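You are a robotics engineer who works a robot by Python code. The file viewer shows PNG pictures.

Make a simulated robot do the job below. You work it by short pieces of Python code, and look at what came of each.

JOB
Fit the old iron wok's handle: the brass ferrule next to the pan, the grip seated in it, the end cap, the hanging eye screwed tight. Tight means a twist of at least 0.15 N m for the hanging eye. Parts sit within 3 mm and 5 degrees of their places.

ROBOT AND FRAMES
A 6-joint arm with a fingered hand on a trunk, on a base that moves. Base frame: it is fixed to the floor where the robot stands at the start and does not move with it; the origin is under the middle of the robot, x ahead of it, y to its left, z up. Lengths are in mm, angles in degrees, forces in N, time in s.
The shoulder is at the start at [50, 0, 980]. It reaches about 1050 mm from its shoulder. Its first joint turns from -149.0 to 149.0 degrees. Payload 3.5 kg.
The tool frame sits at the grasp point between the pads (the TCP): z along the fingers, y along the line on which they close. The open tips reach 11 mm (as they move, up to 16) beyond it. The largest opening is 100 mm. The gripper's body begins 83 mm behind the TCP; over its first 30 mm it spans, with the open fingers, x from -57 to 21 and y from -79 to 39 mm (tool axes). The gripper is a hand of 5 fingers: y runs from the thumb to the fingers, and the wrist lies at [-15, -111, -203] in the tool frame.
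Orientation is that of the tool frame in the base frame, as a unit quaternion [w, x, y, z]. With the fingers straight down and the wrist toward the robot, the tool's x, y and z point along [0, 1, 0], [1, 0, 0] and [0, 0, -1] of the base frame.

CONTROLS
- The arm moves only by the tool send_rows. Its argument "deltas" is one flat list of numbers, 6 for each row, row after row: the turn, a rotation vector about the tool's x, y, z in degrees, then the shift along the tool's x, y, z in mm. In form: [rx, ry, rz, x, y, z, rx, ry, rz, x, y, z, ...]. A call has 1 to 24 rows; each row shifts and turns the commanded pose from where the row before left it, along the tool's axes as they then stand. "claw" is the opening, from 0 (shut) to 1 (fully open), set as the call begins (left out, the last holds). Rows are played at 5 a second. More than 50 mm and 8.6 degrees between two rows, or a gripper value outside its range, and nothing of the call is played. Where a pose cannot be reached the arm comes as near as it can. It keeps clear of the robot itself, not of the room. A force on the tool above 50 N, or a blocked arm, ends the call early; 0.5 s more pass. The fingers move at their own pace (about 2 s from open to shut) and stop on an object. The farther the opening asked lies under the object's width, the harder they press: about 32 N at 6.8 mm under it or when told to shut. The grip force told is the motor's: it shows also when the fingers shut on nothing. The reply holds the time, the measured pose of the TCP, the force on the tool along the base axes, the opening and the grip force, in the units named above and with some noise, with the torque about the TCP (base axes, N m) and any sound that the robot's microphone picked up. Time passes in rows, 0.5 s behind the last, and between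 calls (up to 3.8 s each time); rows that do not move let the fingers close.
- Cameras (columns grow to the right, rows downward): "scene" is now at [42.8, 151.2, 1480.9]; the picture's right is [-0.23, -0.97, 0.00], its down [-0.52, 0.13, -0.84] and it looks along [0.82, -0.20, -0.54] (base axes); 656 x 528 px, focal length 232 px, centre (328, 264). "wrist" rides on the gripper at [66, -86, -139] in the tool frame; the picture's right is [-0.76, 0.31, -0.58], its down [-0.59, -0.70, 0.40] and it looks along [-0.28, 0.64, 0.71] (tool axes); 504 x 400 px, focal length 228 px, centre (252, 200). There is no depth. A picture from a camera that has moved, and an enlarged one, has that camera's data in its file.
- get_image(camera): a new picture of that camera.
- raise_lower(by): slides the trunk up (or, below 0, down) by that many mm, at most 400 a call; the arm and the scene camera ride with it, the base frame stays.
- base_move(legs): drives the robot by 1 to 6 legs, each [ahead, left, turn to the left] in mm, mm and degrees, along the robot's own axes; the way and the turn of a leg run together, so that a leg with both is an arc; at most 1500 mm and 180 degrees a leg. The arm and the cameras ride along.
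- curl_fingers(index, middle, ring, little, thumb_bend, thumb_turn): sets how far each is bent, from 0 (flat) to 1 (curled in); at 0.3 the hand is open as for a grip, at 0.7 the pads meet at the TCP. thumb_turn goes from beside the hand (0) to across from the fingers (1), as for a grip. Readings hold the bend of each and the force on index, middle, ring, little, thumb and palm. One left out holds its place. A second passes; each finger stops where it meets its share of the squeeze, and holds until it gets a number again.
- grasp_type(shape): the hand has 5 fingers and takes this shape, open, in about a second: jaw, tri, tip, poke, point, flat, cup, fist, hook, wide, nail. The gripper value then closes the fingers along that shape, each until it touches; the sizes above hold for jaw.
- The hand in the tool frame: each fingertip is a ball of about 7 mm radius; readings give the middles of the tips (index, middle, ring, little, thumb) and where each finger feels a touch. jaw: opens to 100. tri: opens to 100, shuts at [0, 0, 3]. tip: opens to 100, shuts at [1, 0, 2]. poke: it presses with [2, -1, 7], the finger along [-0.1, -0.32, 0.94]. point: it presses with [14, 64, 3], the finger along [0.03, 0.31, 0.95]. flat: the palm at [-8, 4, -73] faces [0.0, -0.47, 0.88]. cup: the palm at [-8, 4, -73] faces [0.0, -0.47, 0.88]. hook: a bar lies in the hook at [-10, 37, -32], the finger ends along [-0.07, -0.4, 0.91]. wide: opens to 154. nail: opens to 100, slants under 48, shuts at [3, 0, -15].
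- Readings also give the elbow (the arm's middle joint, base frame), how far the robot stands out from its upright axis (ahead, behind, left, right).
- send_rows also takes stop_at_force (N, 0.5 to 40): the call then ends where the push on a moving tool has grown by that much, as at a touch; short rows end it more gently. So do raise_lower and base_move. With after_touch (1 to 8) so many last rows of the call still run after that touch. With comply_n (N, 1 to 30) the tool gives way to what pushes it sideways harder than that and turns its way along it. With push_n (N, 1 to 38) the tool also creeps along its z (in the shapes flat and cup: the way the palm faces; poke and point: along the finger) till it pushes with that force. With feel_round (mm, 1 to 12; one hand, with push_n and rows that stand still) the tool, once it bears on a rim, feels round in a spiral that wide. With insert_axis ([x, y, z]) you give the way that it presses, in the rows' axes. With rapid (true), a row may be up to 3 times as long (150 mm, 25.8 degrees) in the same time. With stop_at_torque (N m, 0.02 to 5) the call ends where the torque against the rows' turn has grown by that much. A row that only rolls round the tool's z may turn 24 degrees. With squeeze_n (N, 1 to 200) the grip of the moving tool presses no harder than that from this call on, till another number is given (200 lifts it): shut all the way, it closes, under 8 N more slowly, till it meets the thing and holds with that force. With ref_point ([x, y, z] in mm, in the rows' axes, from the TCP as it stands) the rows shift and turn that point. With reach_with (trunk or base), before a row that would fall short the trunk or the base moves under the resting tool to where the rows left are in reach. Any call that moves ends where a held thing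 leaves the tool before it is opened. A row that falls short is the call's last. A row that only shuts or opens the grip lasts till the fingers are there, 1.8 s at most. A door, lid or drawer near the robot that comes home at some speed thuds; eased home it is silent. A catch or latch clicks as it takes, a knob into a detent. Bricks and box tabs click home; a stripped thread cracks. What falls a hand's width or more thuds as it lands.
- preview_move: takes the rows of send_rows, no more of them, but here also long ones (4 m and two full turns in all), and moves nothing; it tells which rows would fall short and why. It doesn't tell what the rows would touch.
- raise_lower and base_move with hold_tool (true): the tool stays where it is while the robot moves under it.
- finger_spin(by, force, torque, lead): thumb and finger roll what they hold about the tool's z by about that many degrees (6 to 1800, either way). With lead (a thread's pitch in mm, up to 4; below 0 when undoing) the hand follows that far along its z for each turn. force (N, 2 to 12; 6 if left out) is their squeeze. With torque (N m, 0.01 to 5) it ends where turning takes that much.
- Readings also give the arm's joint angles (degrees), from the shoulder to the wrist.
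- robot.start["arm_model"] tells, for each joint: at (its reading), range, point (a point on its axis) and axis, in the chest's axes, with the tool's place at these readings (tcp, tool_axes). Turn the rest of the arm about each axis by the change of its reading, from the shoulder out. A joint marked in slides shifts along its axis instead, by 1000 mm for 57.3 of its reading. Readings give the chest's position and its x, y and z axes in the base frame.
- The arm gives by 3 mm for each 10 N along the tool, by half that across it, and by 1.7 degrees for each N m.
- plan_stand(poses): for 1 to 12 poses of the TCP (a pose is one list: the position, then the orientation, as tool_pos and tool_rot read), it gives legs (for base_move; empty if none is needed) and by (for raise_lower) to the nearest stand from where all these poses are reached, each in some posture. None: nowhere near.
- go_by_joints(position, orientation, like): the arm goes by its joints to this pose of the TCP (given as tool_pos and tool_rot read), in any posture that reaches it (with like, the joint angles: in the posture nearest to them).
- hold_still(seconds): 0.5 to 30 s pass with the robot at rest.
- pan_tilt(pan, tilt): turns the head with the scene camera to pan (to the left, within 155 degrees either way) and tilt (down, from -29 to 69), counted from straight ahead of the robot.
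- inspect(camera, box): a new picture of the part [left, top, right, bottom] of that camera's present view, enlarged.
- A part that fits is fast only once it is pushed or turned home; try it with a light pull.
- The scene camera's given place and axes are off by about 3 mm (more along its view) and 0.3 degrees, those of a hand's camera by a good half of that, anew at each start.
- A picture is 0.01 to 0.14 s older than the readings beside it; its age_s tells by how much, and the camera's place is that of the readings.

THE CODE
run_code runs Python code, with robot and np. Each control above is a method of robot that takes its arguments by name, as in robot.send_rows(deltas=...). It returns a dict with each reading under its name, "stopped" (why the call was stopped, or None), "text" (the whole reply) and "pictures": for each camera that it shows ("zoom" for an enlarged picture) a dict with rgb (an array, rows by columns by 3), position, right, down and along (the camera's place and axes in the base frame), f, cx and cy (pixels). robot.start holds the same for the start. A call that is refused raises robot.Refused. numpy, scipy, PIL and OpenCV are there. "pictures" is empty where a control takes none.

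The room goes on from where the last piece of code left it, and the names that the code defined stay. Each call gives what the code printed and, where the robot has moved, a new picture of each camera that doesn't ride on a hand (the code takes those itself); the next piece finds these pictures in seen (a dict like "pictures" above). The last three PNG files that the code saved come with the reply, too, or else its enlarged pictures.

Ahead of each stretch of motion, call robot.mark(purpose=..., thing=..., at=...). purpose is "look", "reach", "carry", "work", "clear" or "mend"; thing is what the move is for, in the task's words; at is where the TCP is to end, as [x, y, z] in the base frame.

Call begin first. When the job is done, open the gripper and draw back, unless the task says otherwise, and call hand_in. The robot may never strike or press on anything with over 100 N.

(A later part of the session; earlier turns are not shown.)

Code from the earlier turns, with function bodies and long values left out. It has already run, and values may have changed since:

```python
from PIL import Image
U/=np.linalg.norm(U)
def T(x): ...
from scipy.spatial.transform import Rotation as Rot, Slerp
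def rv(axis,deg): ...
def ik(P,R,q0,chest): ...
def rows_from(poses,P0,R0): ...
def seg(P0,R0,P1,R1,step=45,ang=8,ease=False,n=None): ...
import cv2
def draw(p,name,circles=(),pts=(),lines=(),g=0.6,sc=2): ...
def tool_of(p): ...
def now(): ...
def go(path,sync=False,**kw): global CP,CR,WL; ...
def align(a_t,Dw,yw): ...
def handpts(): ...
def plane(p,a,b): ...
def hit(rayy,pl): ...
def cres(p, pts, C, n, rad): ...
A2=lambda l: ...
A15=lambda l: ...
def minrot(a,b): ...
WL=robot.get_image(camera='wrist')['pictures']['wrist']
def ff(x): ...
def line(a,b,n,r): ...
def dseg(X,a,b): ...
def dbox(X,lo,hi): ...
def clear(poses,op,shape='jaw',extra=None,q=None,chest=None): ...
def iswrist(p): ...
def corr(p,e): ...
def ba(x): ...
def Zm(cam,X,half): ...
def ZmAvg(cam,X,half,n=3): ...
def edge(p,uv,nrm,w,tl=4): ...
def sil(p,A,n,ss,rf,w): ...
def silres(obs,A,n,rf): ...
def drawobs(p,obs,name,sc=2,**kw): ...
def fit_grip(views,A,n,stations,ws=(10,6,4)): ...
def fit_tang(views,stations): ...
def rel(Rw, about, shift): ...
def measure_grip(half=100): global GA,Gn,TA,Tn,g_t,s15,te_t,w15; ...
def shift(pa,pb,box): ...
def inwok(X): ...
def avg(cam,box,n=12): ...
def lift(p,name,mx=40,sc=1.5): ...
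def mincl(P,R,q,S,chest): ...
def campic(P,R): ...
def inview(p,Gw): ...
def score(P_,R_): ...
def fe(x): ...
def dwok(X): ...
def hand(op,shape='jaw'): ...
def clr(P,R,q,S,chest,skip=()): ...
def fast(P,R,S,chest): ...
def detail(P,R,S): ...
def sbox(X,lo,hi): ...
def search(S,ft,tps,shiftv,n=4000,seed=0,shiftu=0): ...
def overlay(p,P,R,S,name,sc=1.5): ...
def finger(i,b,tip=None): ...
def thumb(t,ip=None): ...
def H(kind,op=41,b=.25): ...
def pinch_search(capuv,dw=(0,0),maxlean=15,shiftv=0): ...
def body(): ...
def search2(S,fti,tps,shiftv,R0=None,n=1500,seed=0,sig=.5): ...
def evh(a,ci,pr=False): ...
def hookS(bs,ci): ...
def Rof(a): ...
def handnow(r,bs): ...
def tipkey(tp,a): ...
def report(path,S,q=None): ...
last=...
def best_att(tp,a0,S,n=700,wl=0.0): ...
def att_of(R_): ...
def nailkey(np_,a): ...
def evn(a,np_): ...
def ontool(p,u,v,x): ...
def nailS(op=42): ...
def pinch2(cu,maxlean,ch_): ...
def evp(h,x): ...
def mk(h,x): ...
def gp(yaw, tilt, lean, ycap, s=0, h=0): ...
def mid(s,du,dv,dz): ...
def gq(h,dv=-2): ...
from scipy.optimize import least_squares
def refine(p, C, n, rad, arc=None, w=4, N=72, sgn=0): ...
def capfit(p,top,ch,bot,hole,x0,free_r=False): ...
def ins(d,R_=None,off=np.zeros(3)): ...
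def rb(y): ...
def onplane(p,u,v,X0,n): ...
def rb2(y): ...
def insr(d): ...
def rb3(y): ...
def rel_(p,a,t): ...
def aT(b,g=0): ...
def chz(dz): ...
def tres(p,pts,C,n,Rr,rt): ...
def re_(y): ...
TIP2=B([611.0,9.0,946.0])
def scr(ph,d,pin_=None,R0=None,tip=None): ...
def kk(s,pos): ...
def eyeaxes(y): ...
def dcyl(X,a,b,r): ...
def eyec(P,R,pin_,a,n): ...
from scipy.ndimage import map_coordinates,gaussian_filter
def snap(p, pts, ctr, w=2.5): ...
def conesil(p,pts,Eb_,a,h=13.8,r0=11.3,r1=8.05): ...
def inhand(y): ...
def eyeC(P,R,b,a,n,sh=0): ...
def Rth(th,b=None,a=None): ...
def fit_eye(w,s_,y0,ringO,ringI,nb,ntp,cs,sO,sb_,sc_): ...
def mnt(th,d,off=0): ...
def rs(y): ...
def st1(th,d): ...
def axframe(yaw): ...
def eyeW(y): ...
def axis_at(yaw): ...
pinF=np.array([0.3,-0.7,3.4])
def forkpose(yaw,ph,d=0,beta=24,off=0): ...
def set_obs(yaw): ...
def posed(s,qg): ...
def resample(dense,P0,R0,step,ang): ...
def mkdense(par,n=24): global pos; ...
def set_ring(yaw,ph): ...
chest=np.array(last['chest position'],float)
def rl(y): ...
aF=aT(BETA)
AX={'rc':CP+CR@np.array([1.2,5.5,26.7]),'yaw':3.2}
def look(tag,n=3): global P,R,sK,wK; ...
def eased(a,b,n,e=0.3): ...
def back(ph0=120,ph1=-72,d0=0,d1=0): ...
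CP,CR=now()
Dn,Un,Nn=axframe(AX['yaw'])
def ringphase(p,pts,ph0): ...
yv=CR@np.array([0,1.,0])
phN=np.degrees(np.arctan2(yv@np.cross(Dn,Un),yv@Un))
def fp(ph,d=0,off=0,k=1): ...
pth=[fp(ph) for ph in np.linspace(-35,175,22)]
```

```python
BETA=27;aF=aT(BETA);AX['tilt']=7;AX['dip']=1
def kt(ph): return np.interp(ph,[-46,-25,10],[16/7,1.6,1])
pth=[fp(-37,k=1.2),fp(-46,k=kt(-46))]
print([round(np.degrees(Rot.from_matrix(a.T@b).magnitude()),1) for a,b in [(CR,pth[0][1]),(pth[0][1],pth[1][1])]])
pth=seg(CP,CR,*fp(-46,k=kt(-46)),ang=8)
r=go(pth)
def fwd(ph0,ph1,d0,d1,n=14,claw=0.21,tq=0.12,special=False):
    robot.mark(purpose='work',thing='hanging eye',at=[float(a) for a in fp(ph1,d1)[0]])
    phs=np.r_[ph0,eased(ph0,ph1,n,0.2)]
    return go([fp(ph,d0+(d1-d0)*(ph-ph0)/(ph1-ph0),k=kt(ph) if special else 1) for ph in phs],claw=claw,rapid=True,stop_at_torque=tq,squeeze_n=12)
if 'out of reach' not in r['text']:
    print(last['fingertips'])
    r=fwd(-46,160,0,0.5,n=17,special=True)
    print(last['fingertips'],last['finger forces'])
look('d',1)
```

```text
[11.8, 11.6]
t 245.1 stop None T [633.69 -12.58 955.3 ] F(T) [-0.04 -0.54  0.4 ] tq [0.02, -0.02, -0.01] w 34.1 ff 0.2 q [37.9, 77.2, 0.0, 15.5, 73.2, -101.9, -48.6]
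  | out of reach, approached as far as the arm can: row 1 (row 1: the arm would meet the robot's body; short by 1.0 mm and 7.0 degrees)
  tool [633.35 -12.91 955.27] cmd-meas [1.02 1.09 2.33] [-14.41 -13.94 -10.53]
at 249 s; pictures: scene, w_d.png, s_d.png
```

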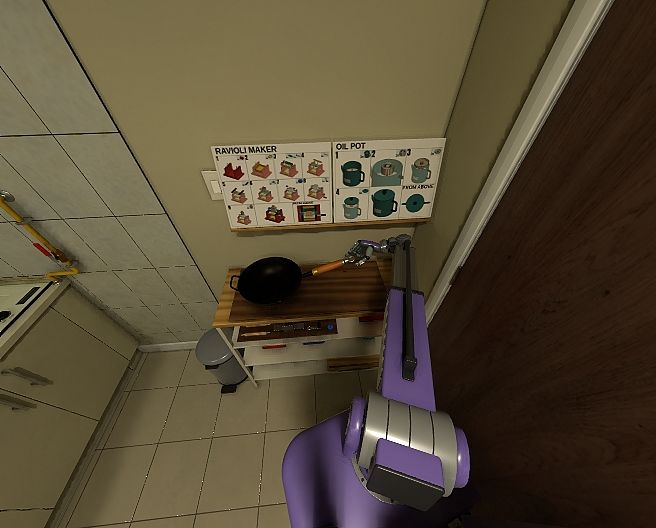

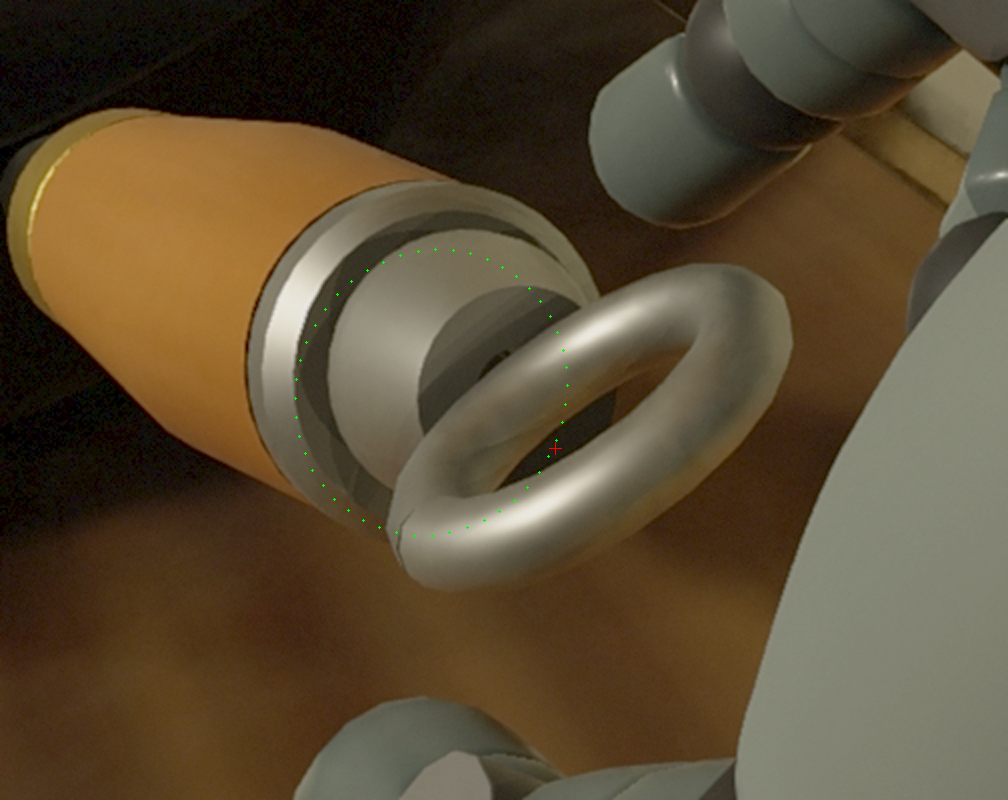

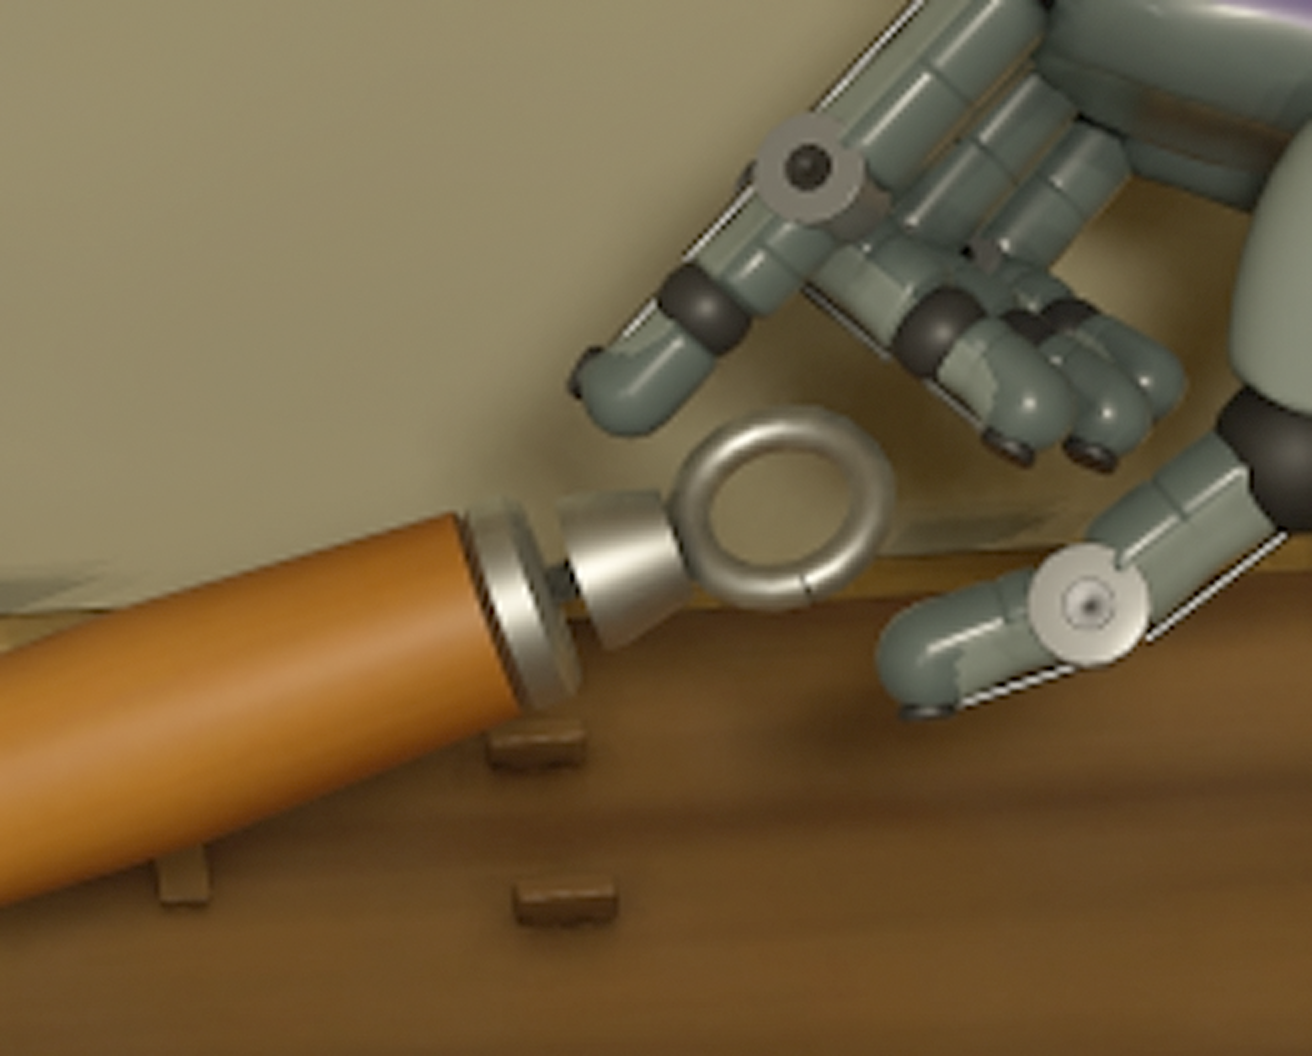

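```python
CP,CR=now();P,R=CP,CR
AX['rc']=CP+CR@(pinF+np.array([-1.5,2.2,-1.15]))
for endph in (-46,-43,-40):
    pth=[fp(-28,k=1.0),fp(-30,k=1.9),fp(-37,k=2.25),fp(endph,k=2.3)]
    try: print(endph,[round(np.degrees(Rot.from_matrix(a[1].T@b[1]).magnitude()),1) for a,b in zip([(CP,CR)]+pth,pth)],robot.preview_move(deltas=rows_from(pth,CP,CR))['text'][:150])
    except Exception as e: print(e)
pth=[fp(ph) for ph in (-15,-20,-24,-28,-31,-34,-37)]
print(robot.preview_move(deltas=rows_from(pth,CP,CR))['text'][:150])
```

```text
-46 [7.4, 6.6, 7.3, 9.0] every row is in reach
fingertips at the last pose, as now bent (base frame): [[627.0, -189.0, 969.0], [595.0, -233.0, 962.0], [599.0, -249.0, 955.0], 
-43 [7.4, 6.6, 7.3, 6.0] every row is in reach
fingertips at the last pose, as now bent (base frame): [[628.0, -189.0, 968.0], [595.0, -233.0, 962.0], [598.0, -249.0, 954.0], 
-40 [7.4, 6.6, 7.3, 3.0] every row is in reach
fingertips at the last pose, as now bent (base frame): [[628.0, -190.0, 967.0], [595.0, -233.0, 961.0], [598.0, -249.0, 953.0], 
every row is in reach
fingertips at the last pose, as now bent (base frame): [[628.0, -187.0, 965.0], [601.0, -234.0, 961.0], [605.0, -249.0, 953.0],
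at 252 s; pictures: scene
```

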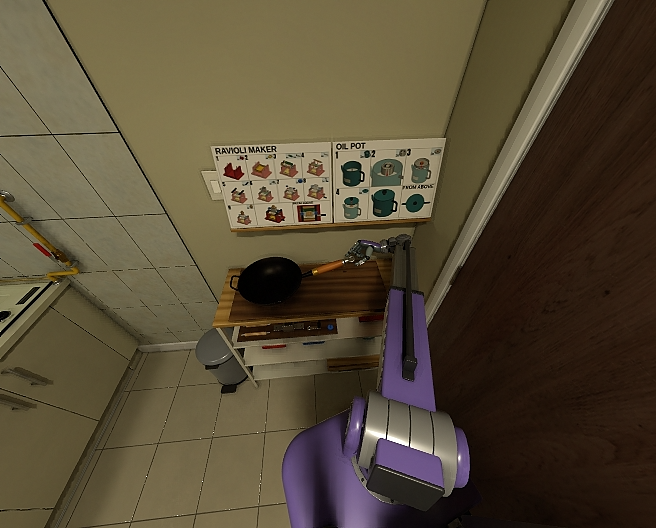

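```python
def kt(ph): return np.interp(ph,[-44,-30,10],[2.3,2.1,1])
r=go([fp(-28,k=1.0),fp(-30,k=1.9),fp(-37,k=2.25),fp(-44,k=2.3)])
if 'out of reach' not in r['text']:
    print(last['fingertips'])
    r=fwd(-44,160,0,0.5,n=17,special=True)
    print(last['fingertips'],last['finger forces'])
look('d',1)
```

```text
t 255.2 stop None T [636.83 -10.89 955.9 ] F(T) [0.29 0.09 0.5 ] tq [-0.02, -0.03, 0.02] w 34.1 ff 0.0 q [39.5, 75.3, 0.0, 12.7, 82.0, -91.1, -64.6]
  tool [634.69 -11.6  956.4 ] cmd-meas [ 0.46 -1.54 -0.64] [-0.25 -0.32  0.08]
[[0.0, 28.1, 4.0], [-9.0, -11.6, -32.0], [-24.1, -17.0, -40.9], [-32.7, -16.1, -49.0], [-0.3, -28.7, 3.2]]
t 258.1 stop stopped in row 4: the held thing left the tool; the commanded pose is now the measured one T [634.75 -12.26 955.8 ] F(T) [ 0.16  0.15 -0.2 ] tq [-0.01, 0.0, -0.02] w 22.6 ff 0.0 q [39.5, 75.4, 0.0, 12.7, 80.7, -90.5, -56.8]
  | stopped in row 4: the held thing left the tool; the commanded pose is now the measured one
  tool [636.03 -12.83 957.57] cmd-meas [0. 0. 0.] [0. 0. 0.]
[[0.6, 16.8, 2.9], [-8.3, -12.5, -33.2], [-24.1, -17.0, -40.9], [-32.7, -16.1, -49.0], [1.2, -21.1, 4.3]] [0.0, 0.1, 0.1, 0.1, 0.1, 0.1]
at 258 s; pictures: scene, w_d.png, s_d.png
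```

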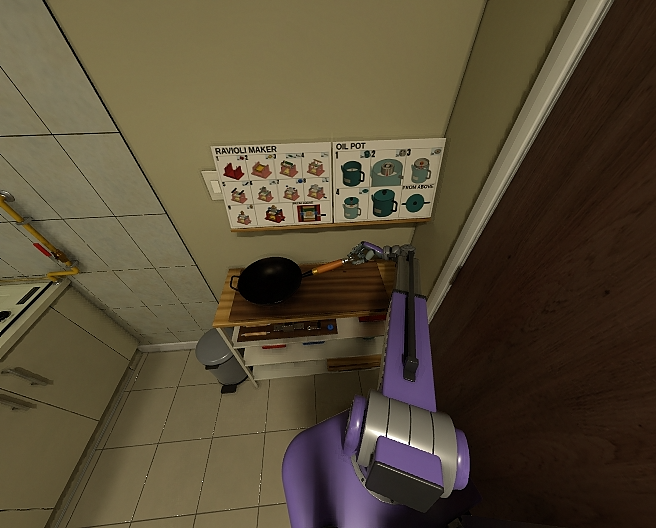

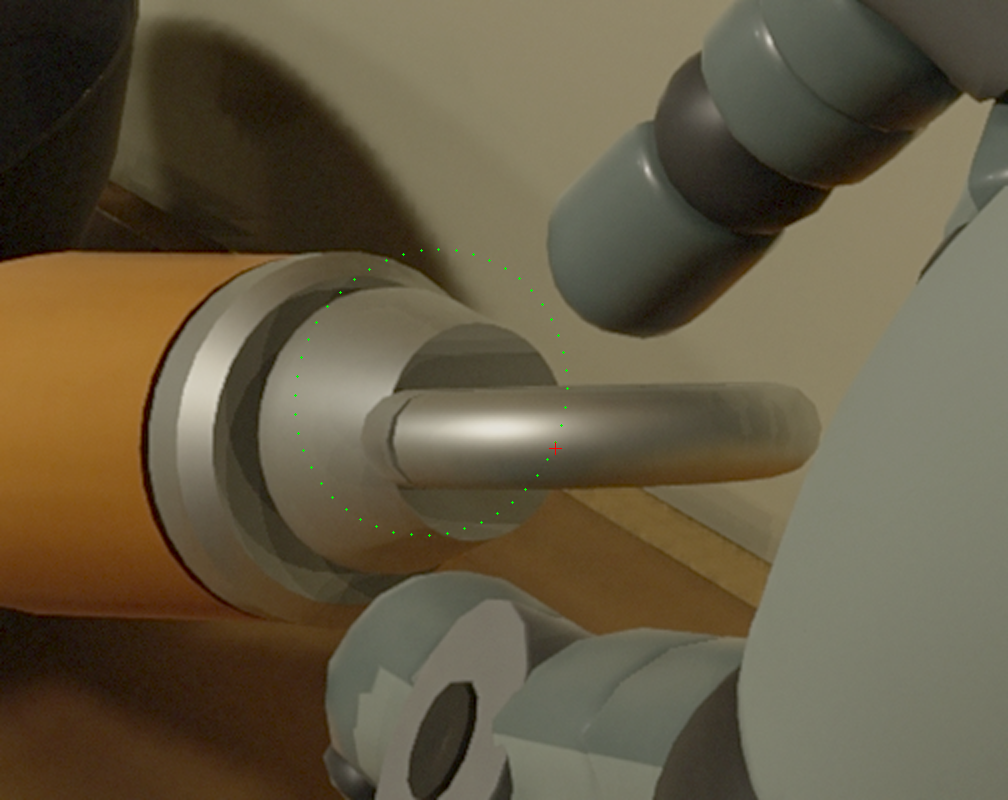

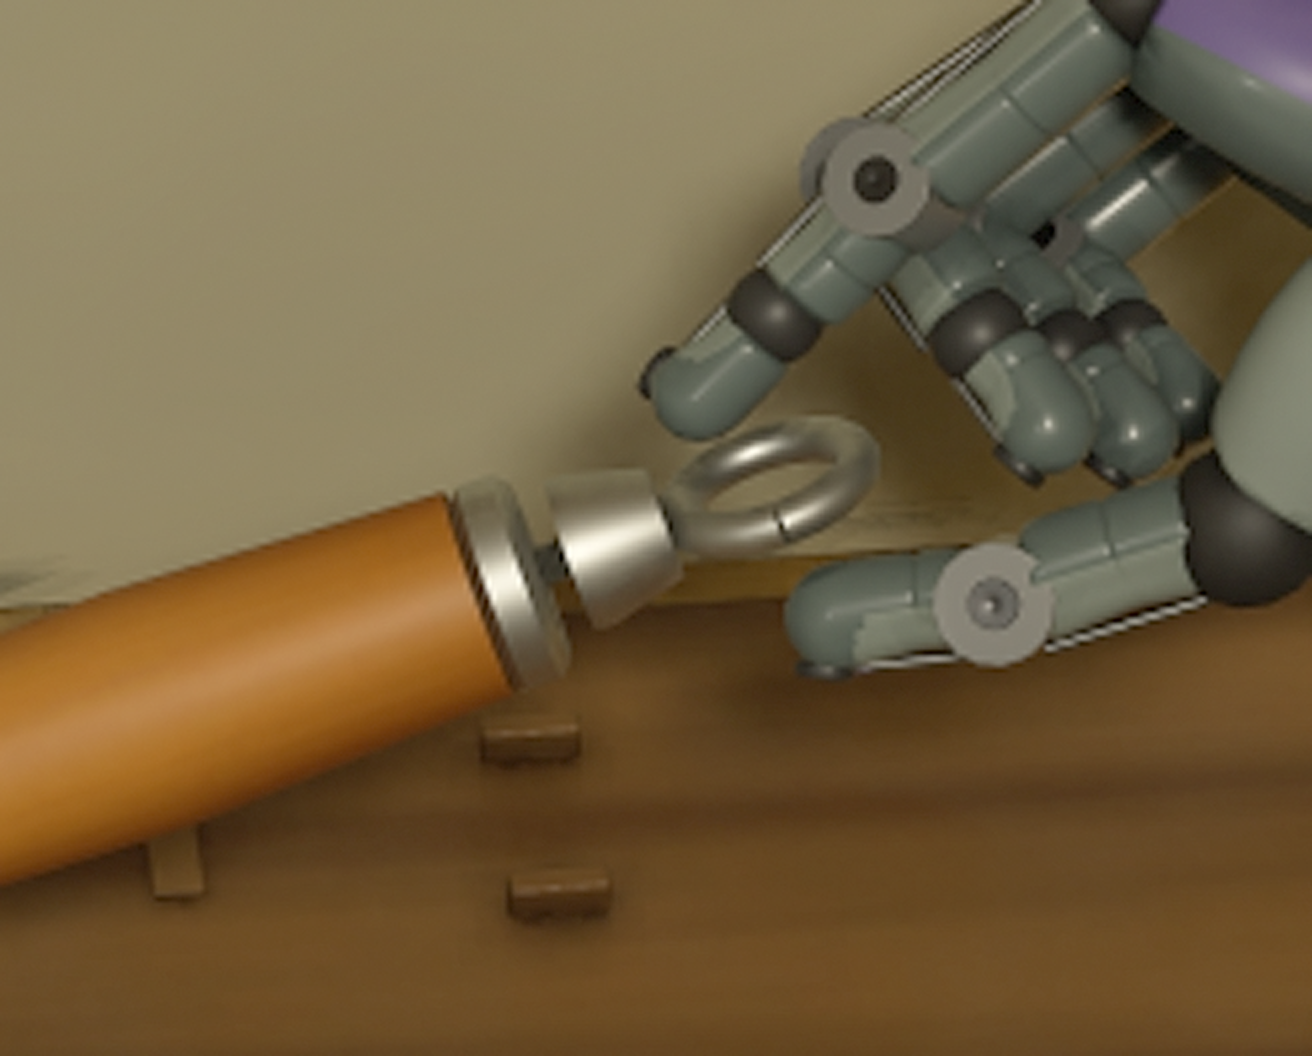

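```python
def gradimg(p):
    g=gaussian_filter(((p['rgb']/255.)**0.5).astype('float32'),(0.9,0.9,0));gy,gx=np.gradient(g,axis=(0,1));return gx,gy
def projN(p,X):
    X=X-p['position'];zz=X@p['along'];return np.stack([p['cx']+p['f']*(X@p['right'])/zz,p['cy']+p['f']*(X@p['down'])/zz],-1)
def escore(G,uv,nn):
    gx,gy=G;co=[uv[:,1]-.5,uv[:,0]-.5]
    v_=np.sqrt(sum((map_coordinates(gx[...,c],co,order=1)*nn[:,0]+map_coordinates(gy[...,c],co,order=1)*nn[:,1])**2 for c in range(3)))
    return np.mean(np.minimum(v_,0.04))
def circ_uv(p,C,a,rad,lo,hi,n=40):
    e1=p['right']-a*(p['right']@a);e1/=np.linalg.norm(e1);e2=np.cross(a,e1);e2*=np.sign(e2@p['down'])
    t=np.radians(np.linspace(lo,hi,n))[:,None];uv=projN(p,C+rad*(e1*np.cos(t)+e2*np.sin(t)));tg=np.gradient(uv,axis=0);tg/=np.linalg.norm(tg,axis=1)[:,None]
    return uv,np.stack([tg[:,1],-tg[:,0]],1)
def torus_uv(p,C,n,N=48):
    a=np.cross(n,[0.3,0.5,0.81]);a/=np.linalg.norm(a);b=np.cross(n,a);t=np.linspace(0,2*np.pi,N,endpoint=False)[:,None]
    X=C+13.06*(a*np.cos(t)+b*np.sin(t));tg=-a*np.sin(t)+b*np.cos(t);vw=X-p['position'];s=np.cross(tg,vw);s/=np.linalg.norm(s,axis=1)[:,None]
    s*=np.sign(np.sum(s*(X-C),1))[:,None];uv=projN(p,X+3.2*s);nn=uv-projN(p,X);return uv,nn/np.linalg.norm(nn,axis=1)[:,None]
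def track(p,rc0,gap,ph0=None,rng=6,name='trk.png'):
    Dn,Un,Nn=axframe(AX['yaw']);G=gradimg(p)
    def curves(rc): 
        b=rc+Dn*28.8
        return [circ_uv(p,b,Dn,11.3,160,285),circ_uv(p,b-Dn*13.8,Dn,8.05,190,310,25),circ_uv(p,b+Dn*gap,Dn,13.2,140,280),circ_uv(p,b+Dn*(gap+2.3),Dn,15.3,130,290),circ_uv(p,b+Dn*(gap+8.8),Dn,15.2,150,260)]
    def sc(x):
        cs=curves(rc0+Un*x[0]+Nn*x[1]);return escore(G,np.concatenate([c[0] for c in cs]),np.concatenate([c[1] for c in cs]))
    g=np.arange(-rng,rng+.01,.3);best=max(((sc((u_,n_)),u_,n_) for u_ in g for n_ in g))
    g=np.arange(-.3,.31,.06);best=max(((sc((best[1]+u_,best[2]+n_)),best[1]+u_,best[2]+n_) for u_ in g for n_ in g))
    rc=rc0+Un*best[1]+Nn*best[2]
    phs=np.arange(0,180,1.) if ph0 is None else np.arange(ph0-45,ph0+45,1.)
    bp=max((escore(G,*torus_uv(p,rc+Un*du+Nn*dn_,np.cross(Dn,rv(Dn,ph)@Un))),ph) for ph in phs for du in (-.3,0,.3) for dn_ in (-.3,0,.3))
    im=cv2.resize(((p['rgb']/255.)**.55*255).astype('uint8'),None,fx=2,fy=2,interpolation=cv2.INTER_CUBIC)
    for uv,_ in curves(rc)+[torus_uv(p,rc,np.cross(Dn,rv(Dn,bp[1])@Un))]:
        for q_ in uv: cv2.circle(im,(int(round(q_[0]*2)),int(round(q_[1]*2))),1,(0,255,0),-1)
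    Image.fromarray(im).save(name)
    return rc,bp[1],round(best[0],4),round(bp[0],4)
def measure(gap,ph0=None,name='trk.png'):
    # ring centre in the commanded frame, from the hand camera
    global wK,P,R
    P,R=tool_of(WL);wK=Zm('wrist',P+R@(pinF+aF*12),45)
    rc0=P+R@(CR.T@(AX['rc']+Dn*AX.get('d',0)-CP)+WB)
    rc,ph,s1,s2=track(wK,rc0,gap,ph0,name=name)
    e=rc-rc0;print('offset U,N',round(e@Un,2),round(e@Nn,2),'ring phase',ph,s1,s2);return e,ph
WB=np.array([0.8,0,0.35]);Dn,Un,Nn=axframe(AX['yaw'])
WL=robot.get_image(camera='wrist')['pictures']['wrist']
e,ph=measure(5.0)
yv=CR@np.array([0,1.,0]);print('hand',np.degrees(np.arctan2(yv@np.cross(Dn,Un),yv@Un)),T(AX['rc']+e))
```

```text
offset U,N 4.2 0.42 ring phase 26.0 0.0264 0.0204
hand -33.337037635323696 [638.21 -10.17 954.08]
at 258 s; pictures: trk.png
```

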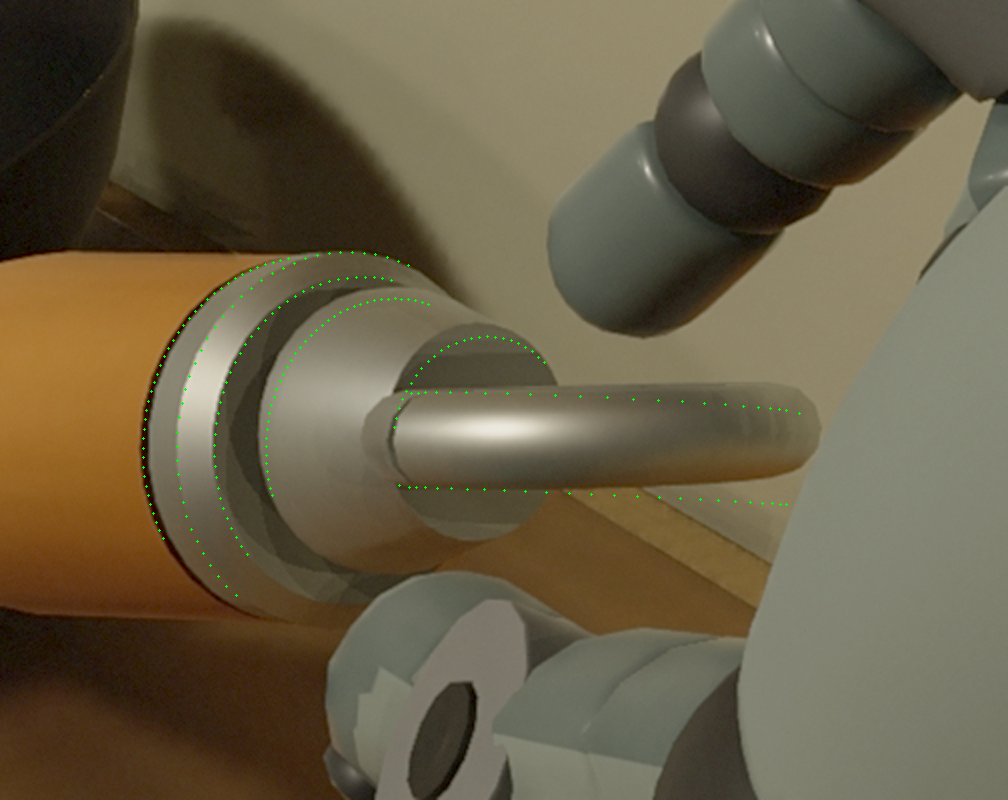

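```python
AX['yaw']=4.4;Dn,Un,Nn=axframe(AX['yaw'])
def track(p,rc0,gap,ph0=None,rng=6,name='trk.png'):
    Dn,Un,Nn=axframe(AX['yaw']);G=gradimg(p)
    def cn(rc): b=rc+Dn*28.8;return [circ_uv(p,b,Dn,11.3,160,285),circ_uv(p,b-Dn*13.6,Dn,8.05,190,310,30)]
    def cc(rc): b=rc+Dn*28.8-Nn*.5;return [circ_uv(p,b+Dn*gap,Dn,13.2,140,280),circ_uv(p,b+Dn*(gap+2.3),Dn,15.3,130,290),circ_uv(p,b+Dn*(gap+8.8),Dn,15.2,150,260)]
    def sc(cs): return escore(G,np.concatenate([c[0] for c in cs]),np.concatenate([c[1] for c in cs]))
    g=np.arange(-rng,rng+.01,.3);best=max((sc(cn(rc0+Un*u_+Nn*n_)+cc(rc0+Un*u_+Nn*n_)),u_,n_) for u_ in g for n_ in g)
    rcc=rc0+Un*best[1]+Nn*best[2]
    g=np.arange(-1.2,1.21,.1);b2=max((sc(cn(rcc+Un*u_+Nn*n_)),u_,n_) for u_ in g for n_ in g)
    rc=rcc+Un*b2[1]+Nn*b2[2]
    phs=np.arange(0,180,1.) if ph0 is None else np.arange(ph0-45,ph0+45,1.)
    bp=max((escore(G,*torus_uv(p,rc+Un*du+Nn*dn_,np.cross(Dn,rv(Dn,ph)@Un))),ph) for ph in phs for du in (-.3,0,.3) for dn_ in (-.3,0,.3))
    im=cv2.resize(((p['rgb']/255.)**.55*255).astype('uint8'),None,fx=2,fy=2,interpolation=cv2.INTER_CUBIC)
    for uv,_ in cn(rc)+cc(rcc)+[torus_uv(p,rc,np.cross(Dn,rv(Dn,bp[1])@Un))]:
        for q_ in uv: cv2.circle(im,(int(round(q_[0]*2)),int(round(q_[1]*2))),1,(0,255,0),-1)
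    Image.fromarray(im).save(name)
    return rc,bp[1],round(b2[0],4),round(bp[0],4)
e,ph=measure(5.0,name='trk0.png')
AX['rc']=AX['rc']+e
def fwd(ph0,ph1,d0,d1,n=14,claw=0.21,tq=0.12,special=False,still=True):
    robot.mark(purpose='work',thing='hanging eye',at=[float(a) for a in fp(ph1,d1)[0]])
    phs=np.r_[[ph0] if still else [],eased(ph0,ph1,n,0.2)]
    kw={} if claw is None else dict(claw=claw)
    return go([fp(ph,d0+(d1-d0)*(ph-ph0)/(ph1-ph0),k=kt(ph) if special else 1) for ph in phs],rapid=True,stop_at_torque=tq,**kw)
if 2<e@Un<6 and abs(e@Nn)<2.5:
    r=fwd(-34,162,0,0.5,n=17,special=True,claw=None,still=False)
    print(last['fingertips'],last['finger forces'])
    AX['d']=0.5;e,ph=measure(4.5,name='trk1.png')
    sK=Zm('scene',TIP2+U*25,11);draw(sK,'s_e.png',g=0.65)
```

```text
offset U,N 4.4 1.6 ring phase 22.0 0.0383 0.0356
t 262.0 stop None T [634.69 -10.71 953.1 ] F(T) [-0.28  0.23  0.5 ] tq [-0.03, 0.0, 0.01] w 20.0 ff 0.1 q [37.9, 78.6, 0.0, 13.9, 62.9, -111.6, 141.5]
  | touch: [[-1.9, 11.7, 4.2], -, -, -, [5.6, -15.0, -0.9]]
  tool [635.83  -9.95 954.02] cmd-meas [ 0.24 -1.94  1.37] [ 0.12 -0.2  -0.12]
[[-0.7, 16.8, 3.2], [-8.3, -12.5, -33.2], [-23.5, -15.7, -41.5], [-32.7, -16.1, -49.0], [0.0, -17.9, 2.7]] [1.3, 0.0, 0.1, 0.1, 1.9, 0.1]
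offset U,N 1.4 -1.1 ring phase 14.0 0.0264 0.0283
at 262 s; pictures: scene, trk0.png, trk1.png, s_e.png
```

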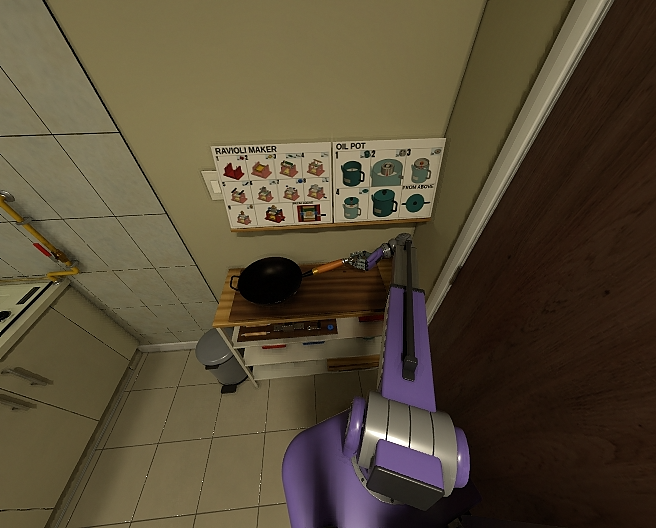

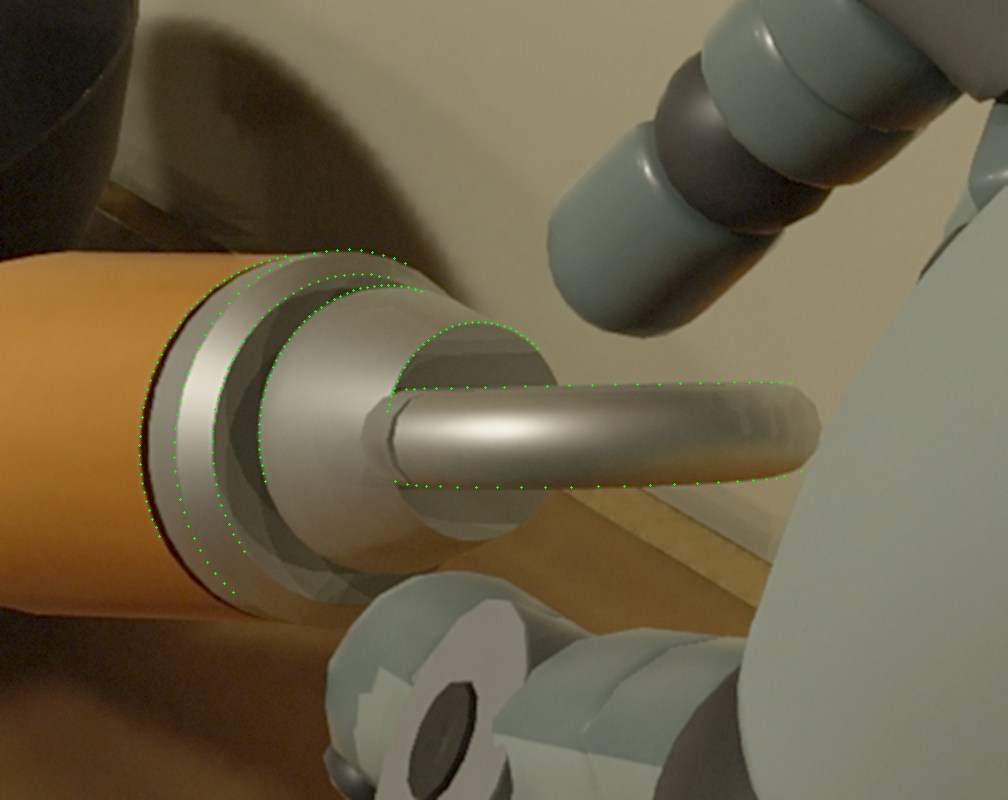

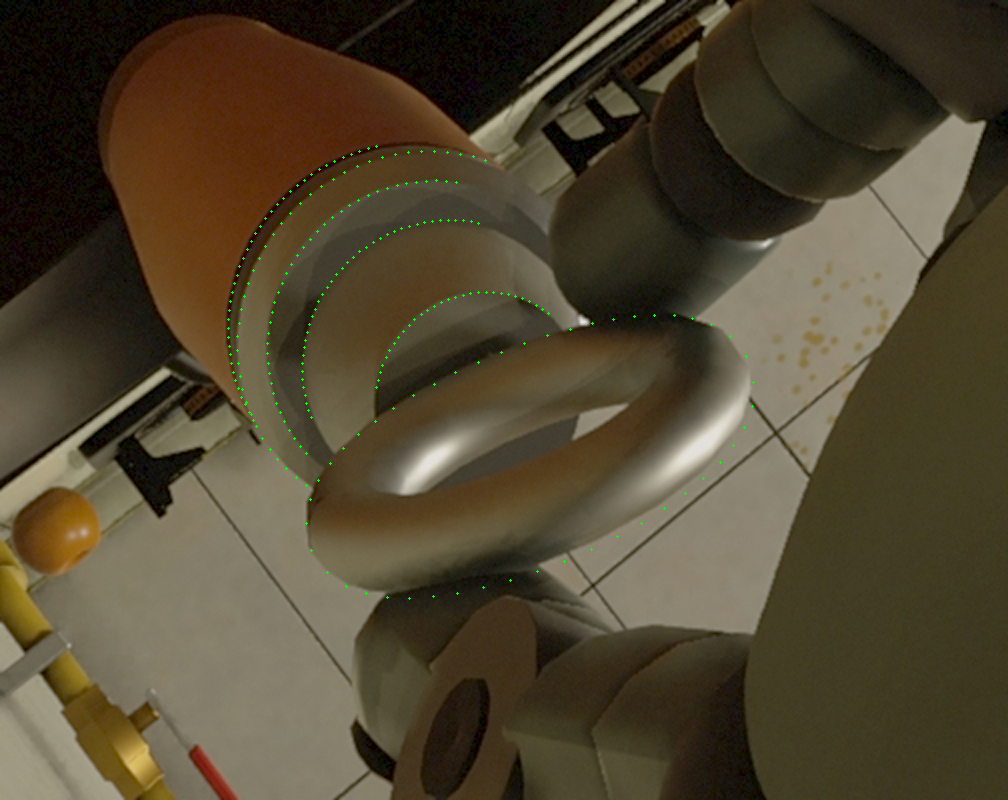

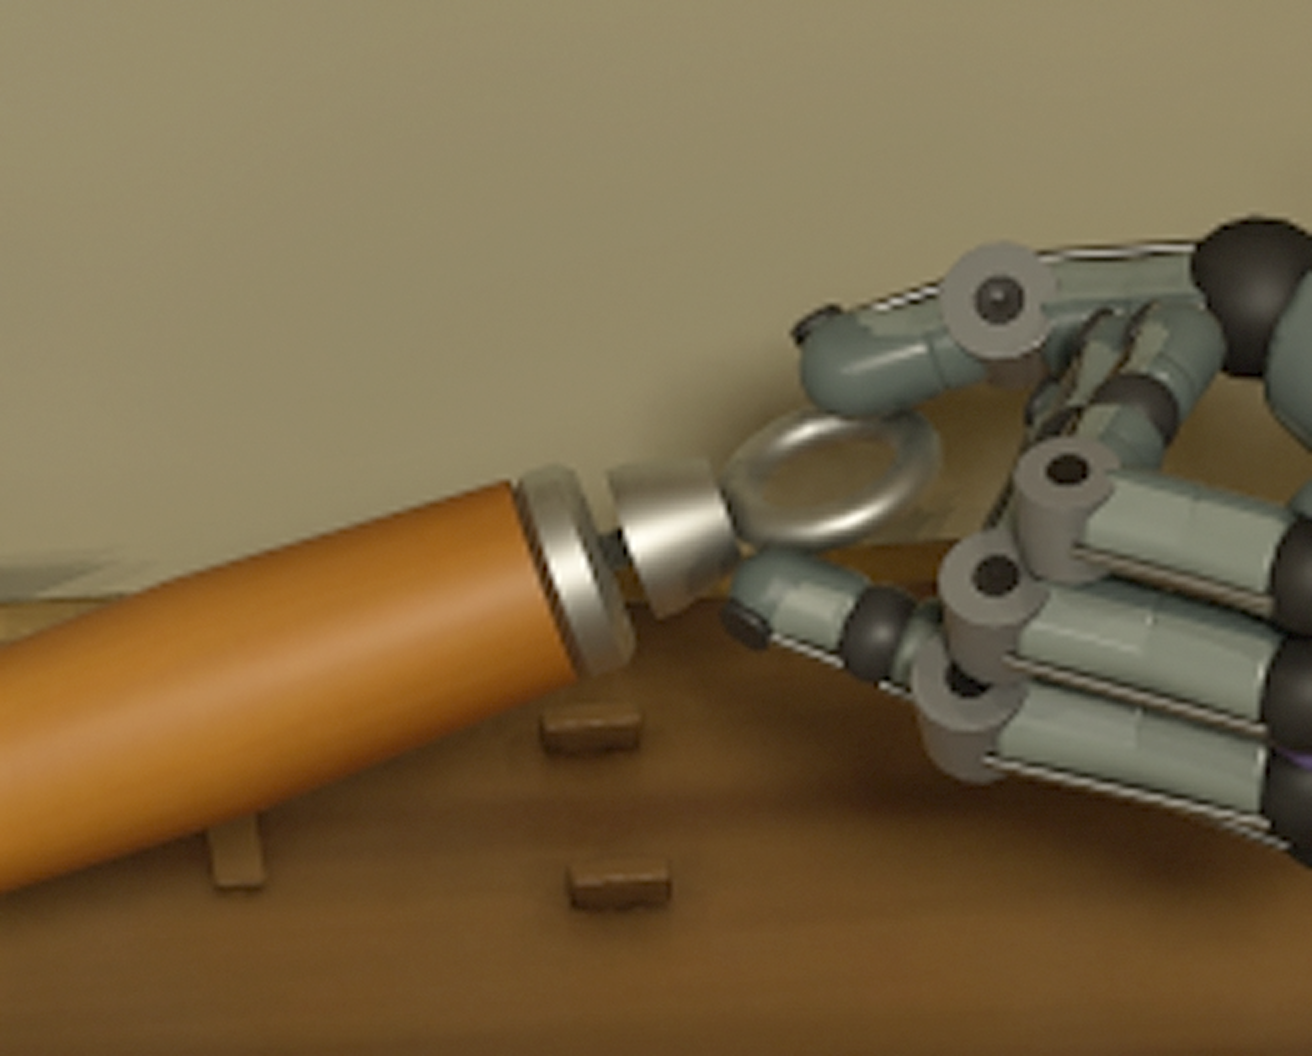

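```python
PH0,PH1=-32,162
def endoff(ph): return (Un*0.7-Nn*1.1)*np.clip((ph-PH0)/(PH1-PH0),0,1)
def back(ph0,d):
    robot.mark(purpose='reach',thing='hanging eye',at=[float(a) for a in fp(PH0,d)[0]])
    return go([fp(ph,d,endoff(ph)) for ph in eased(ph0,PH0,12)],claw=0.40,rapid=True)
def fwd(d0,ph1=None,n=14,claw=0.21,tq=0.12,ph0=None):
    ph1=PH1 if ph1 is None else ph1;still=ph0 is None;ph0=PH0 if ph0 is None else ph0
    robot.mark(purpose='work',thing='hanging eye',at=[float(a) for a in fp(ph1,d0)[0]])
    phs=np.r_[[ph0] if still else [],eased(ph0,ph1,n,0.2)]
    kw={} if claw is None else dict(claw=claw)
    return go([fp(ph,d0+0.5*(ph-PH0)/(PH1-PH0),endoff(ph)) for ph in phs],rapid=True,stop_at_torque=tq,**kw)
def okr(r): return r['stopped'] is None and 'out of reach' not in r['text']
GAP0=5.0
def cycle():
    global e,ph,sK
    r=back(PH1,AX['d'])
    if not okr(r): return False
    e,ph=measure(GAP0-AX['d'],15,name='trk0.png')
    if np.linalg.norm(e)>4.5 or not 8<ph<40: print('check');return False
    AX['rc']=AX['rc']+Un*(e@Un)+Nn*(e@Nn)*.7
    r=fwd(AX['d']);print('   ',last['fingertips'][0],last['fingertips'][4],last['finger forces'],'torque on axis',round(np.array(last['torque'])@Dn,3))
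    if not okr(r): return False
    AX['d']+=0.5
    return True
ok=cycle()
e,ph=measure(GAP0-AX['d'],15,name='trk1.png')
sK=Zm('scene',TIP2+U*25,11);draw(sK,'s_e.png',g=0.65);print(ok,AX['d'],T(AX['rc']))
```

```text
t 264.9 stop None T [640.13 -10.71 954.9 ] F(T) [-0.06  0.19  0.5 ] tq [0.03, -0.03, 0.02] w 35.4 ff 0.1 q [38.4, 76.4, 0.0, 14.7, 76.8, -97.3, -51.6]
  tool [639.45 -10.85 955.51] cmd-meas [ 0.74 -0.82  1.25] [-0.15 -0.05  0.06]
offset U,N 1.7 0.3 ring phase 15.0 0.04 0.0279
t 268.3 stop None T [638.08 -11.86 953.1 ] F(T) [-0.21 -2.05  1.2 ] tq [-0.04, -0.02, 0.02] w 6.3 ff 0.5 q [37.8, 78.6, 0.0, 14.1, 62.8, -111.8, 141.3]
  | touch: [[-2.3, 8.2, 6.3], -, -, -, [1.9, -12.2, -5.6]]
  tool [636.9  -10.87 953.11] cmd-meas [ 1.55 -0.63  1.28] [ 0.52  0.12 -0.06]
    [2.1, 9.1, 2.6] [-2.1, -12.5, 3.1] [2.5, 0.0, 0.0, 0.0, 2.8, 0.1] torque on axis -0.033
offset U,N -0.6 -0.7 ring phase 34.0 0.0209 0.0252
True 1.0 [640.07  -9.54 955.4 ]
at 268 s; pictures: scene, trk0.png, trk1.png, s_e.png
```

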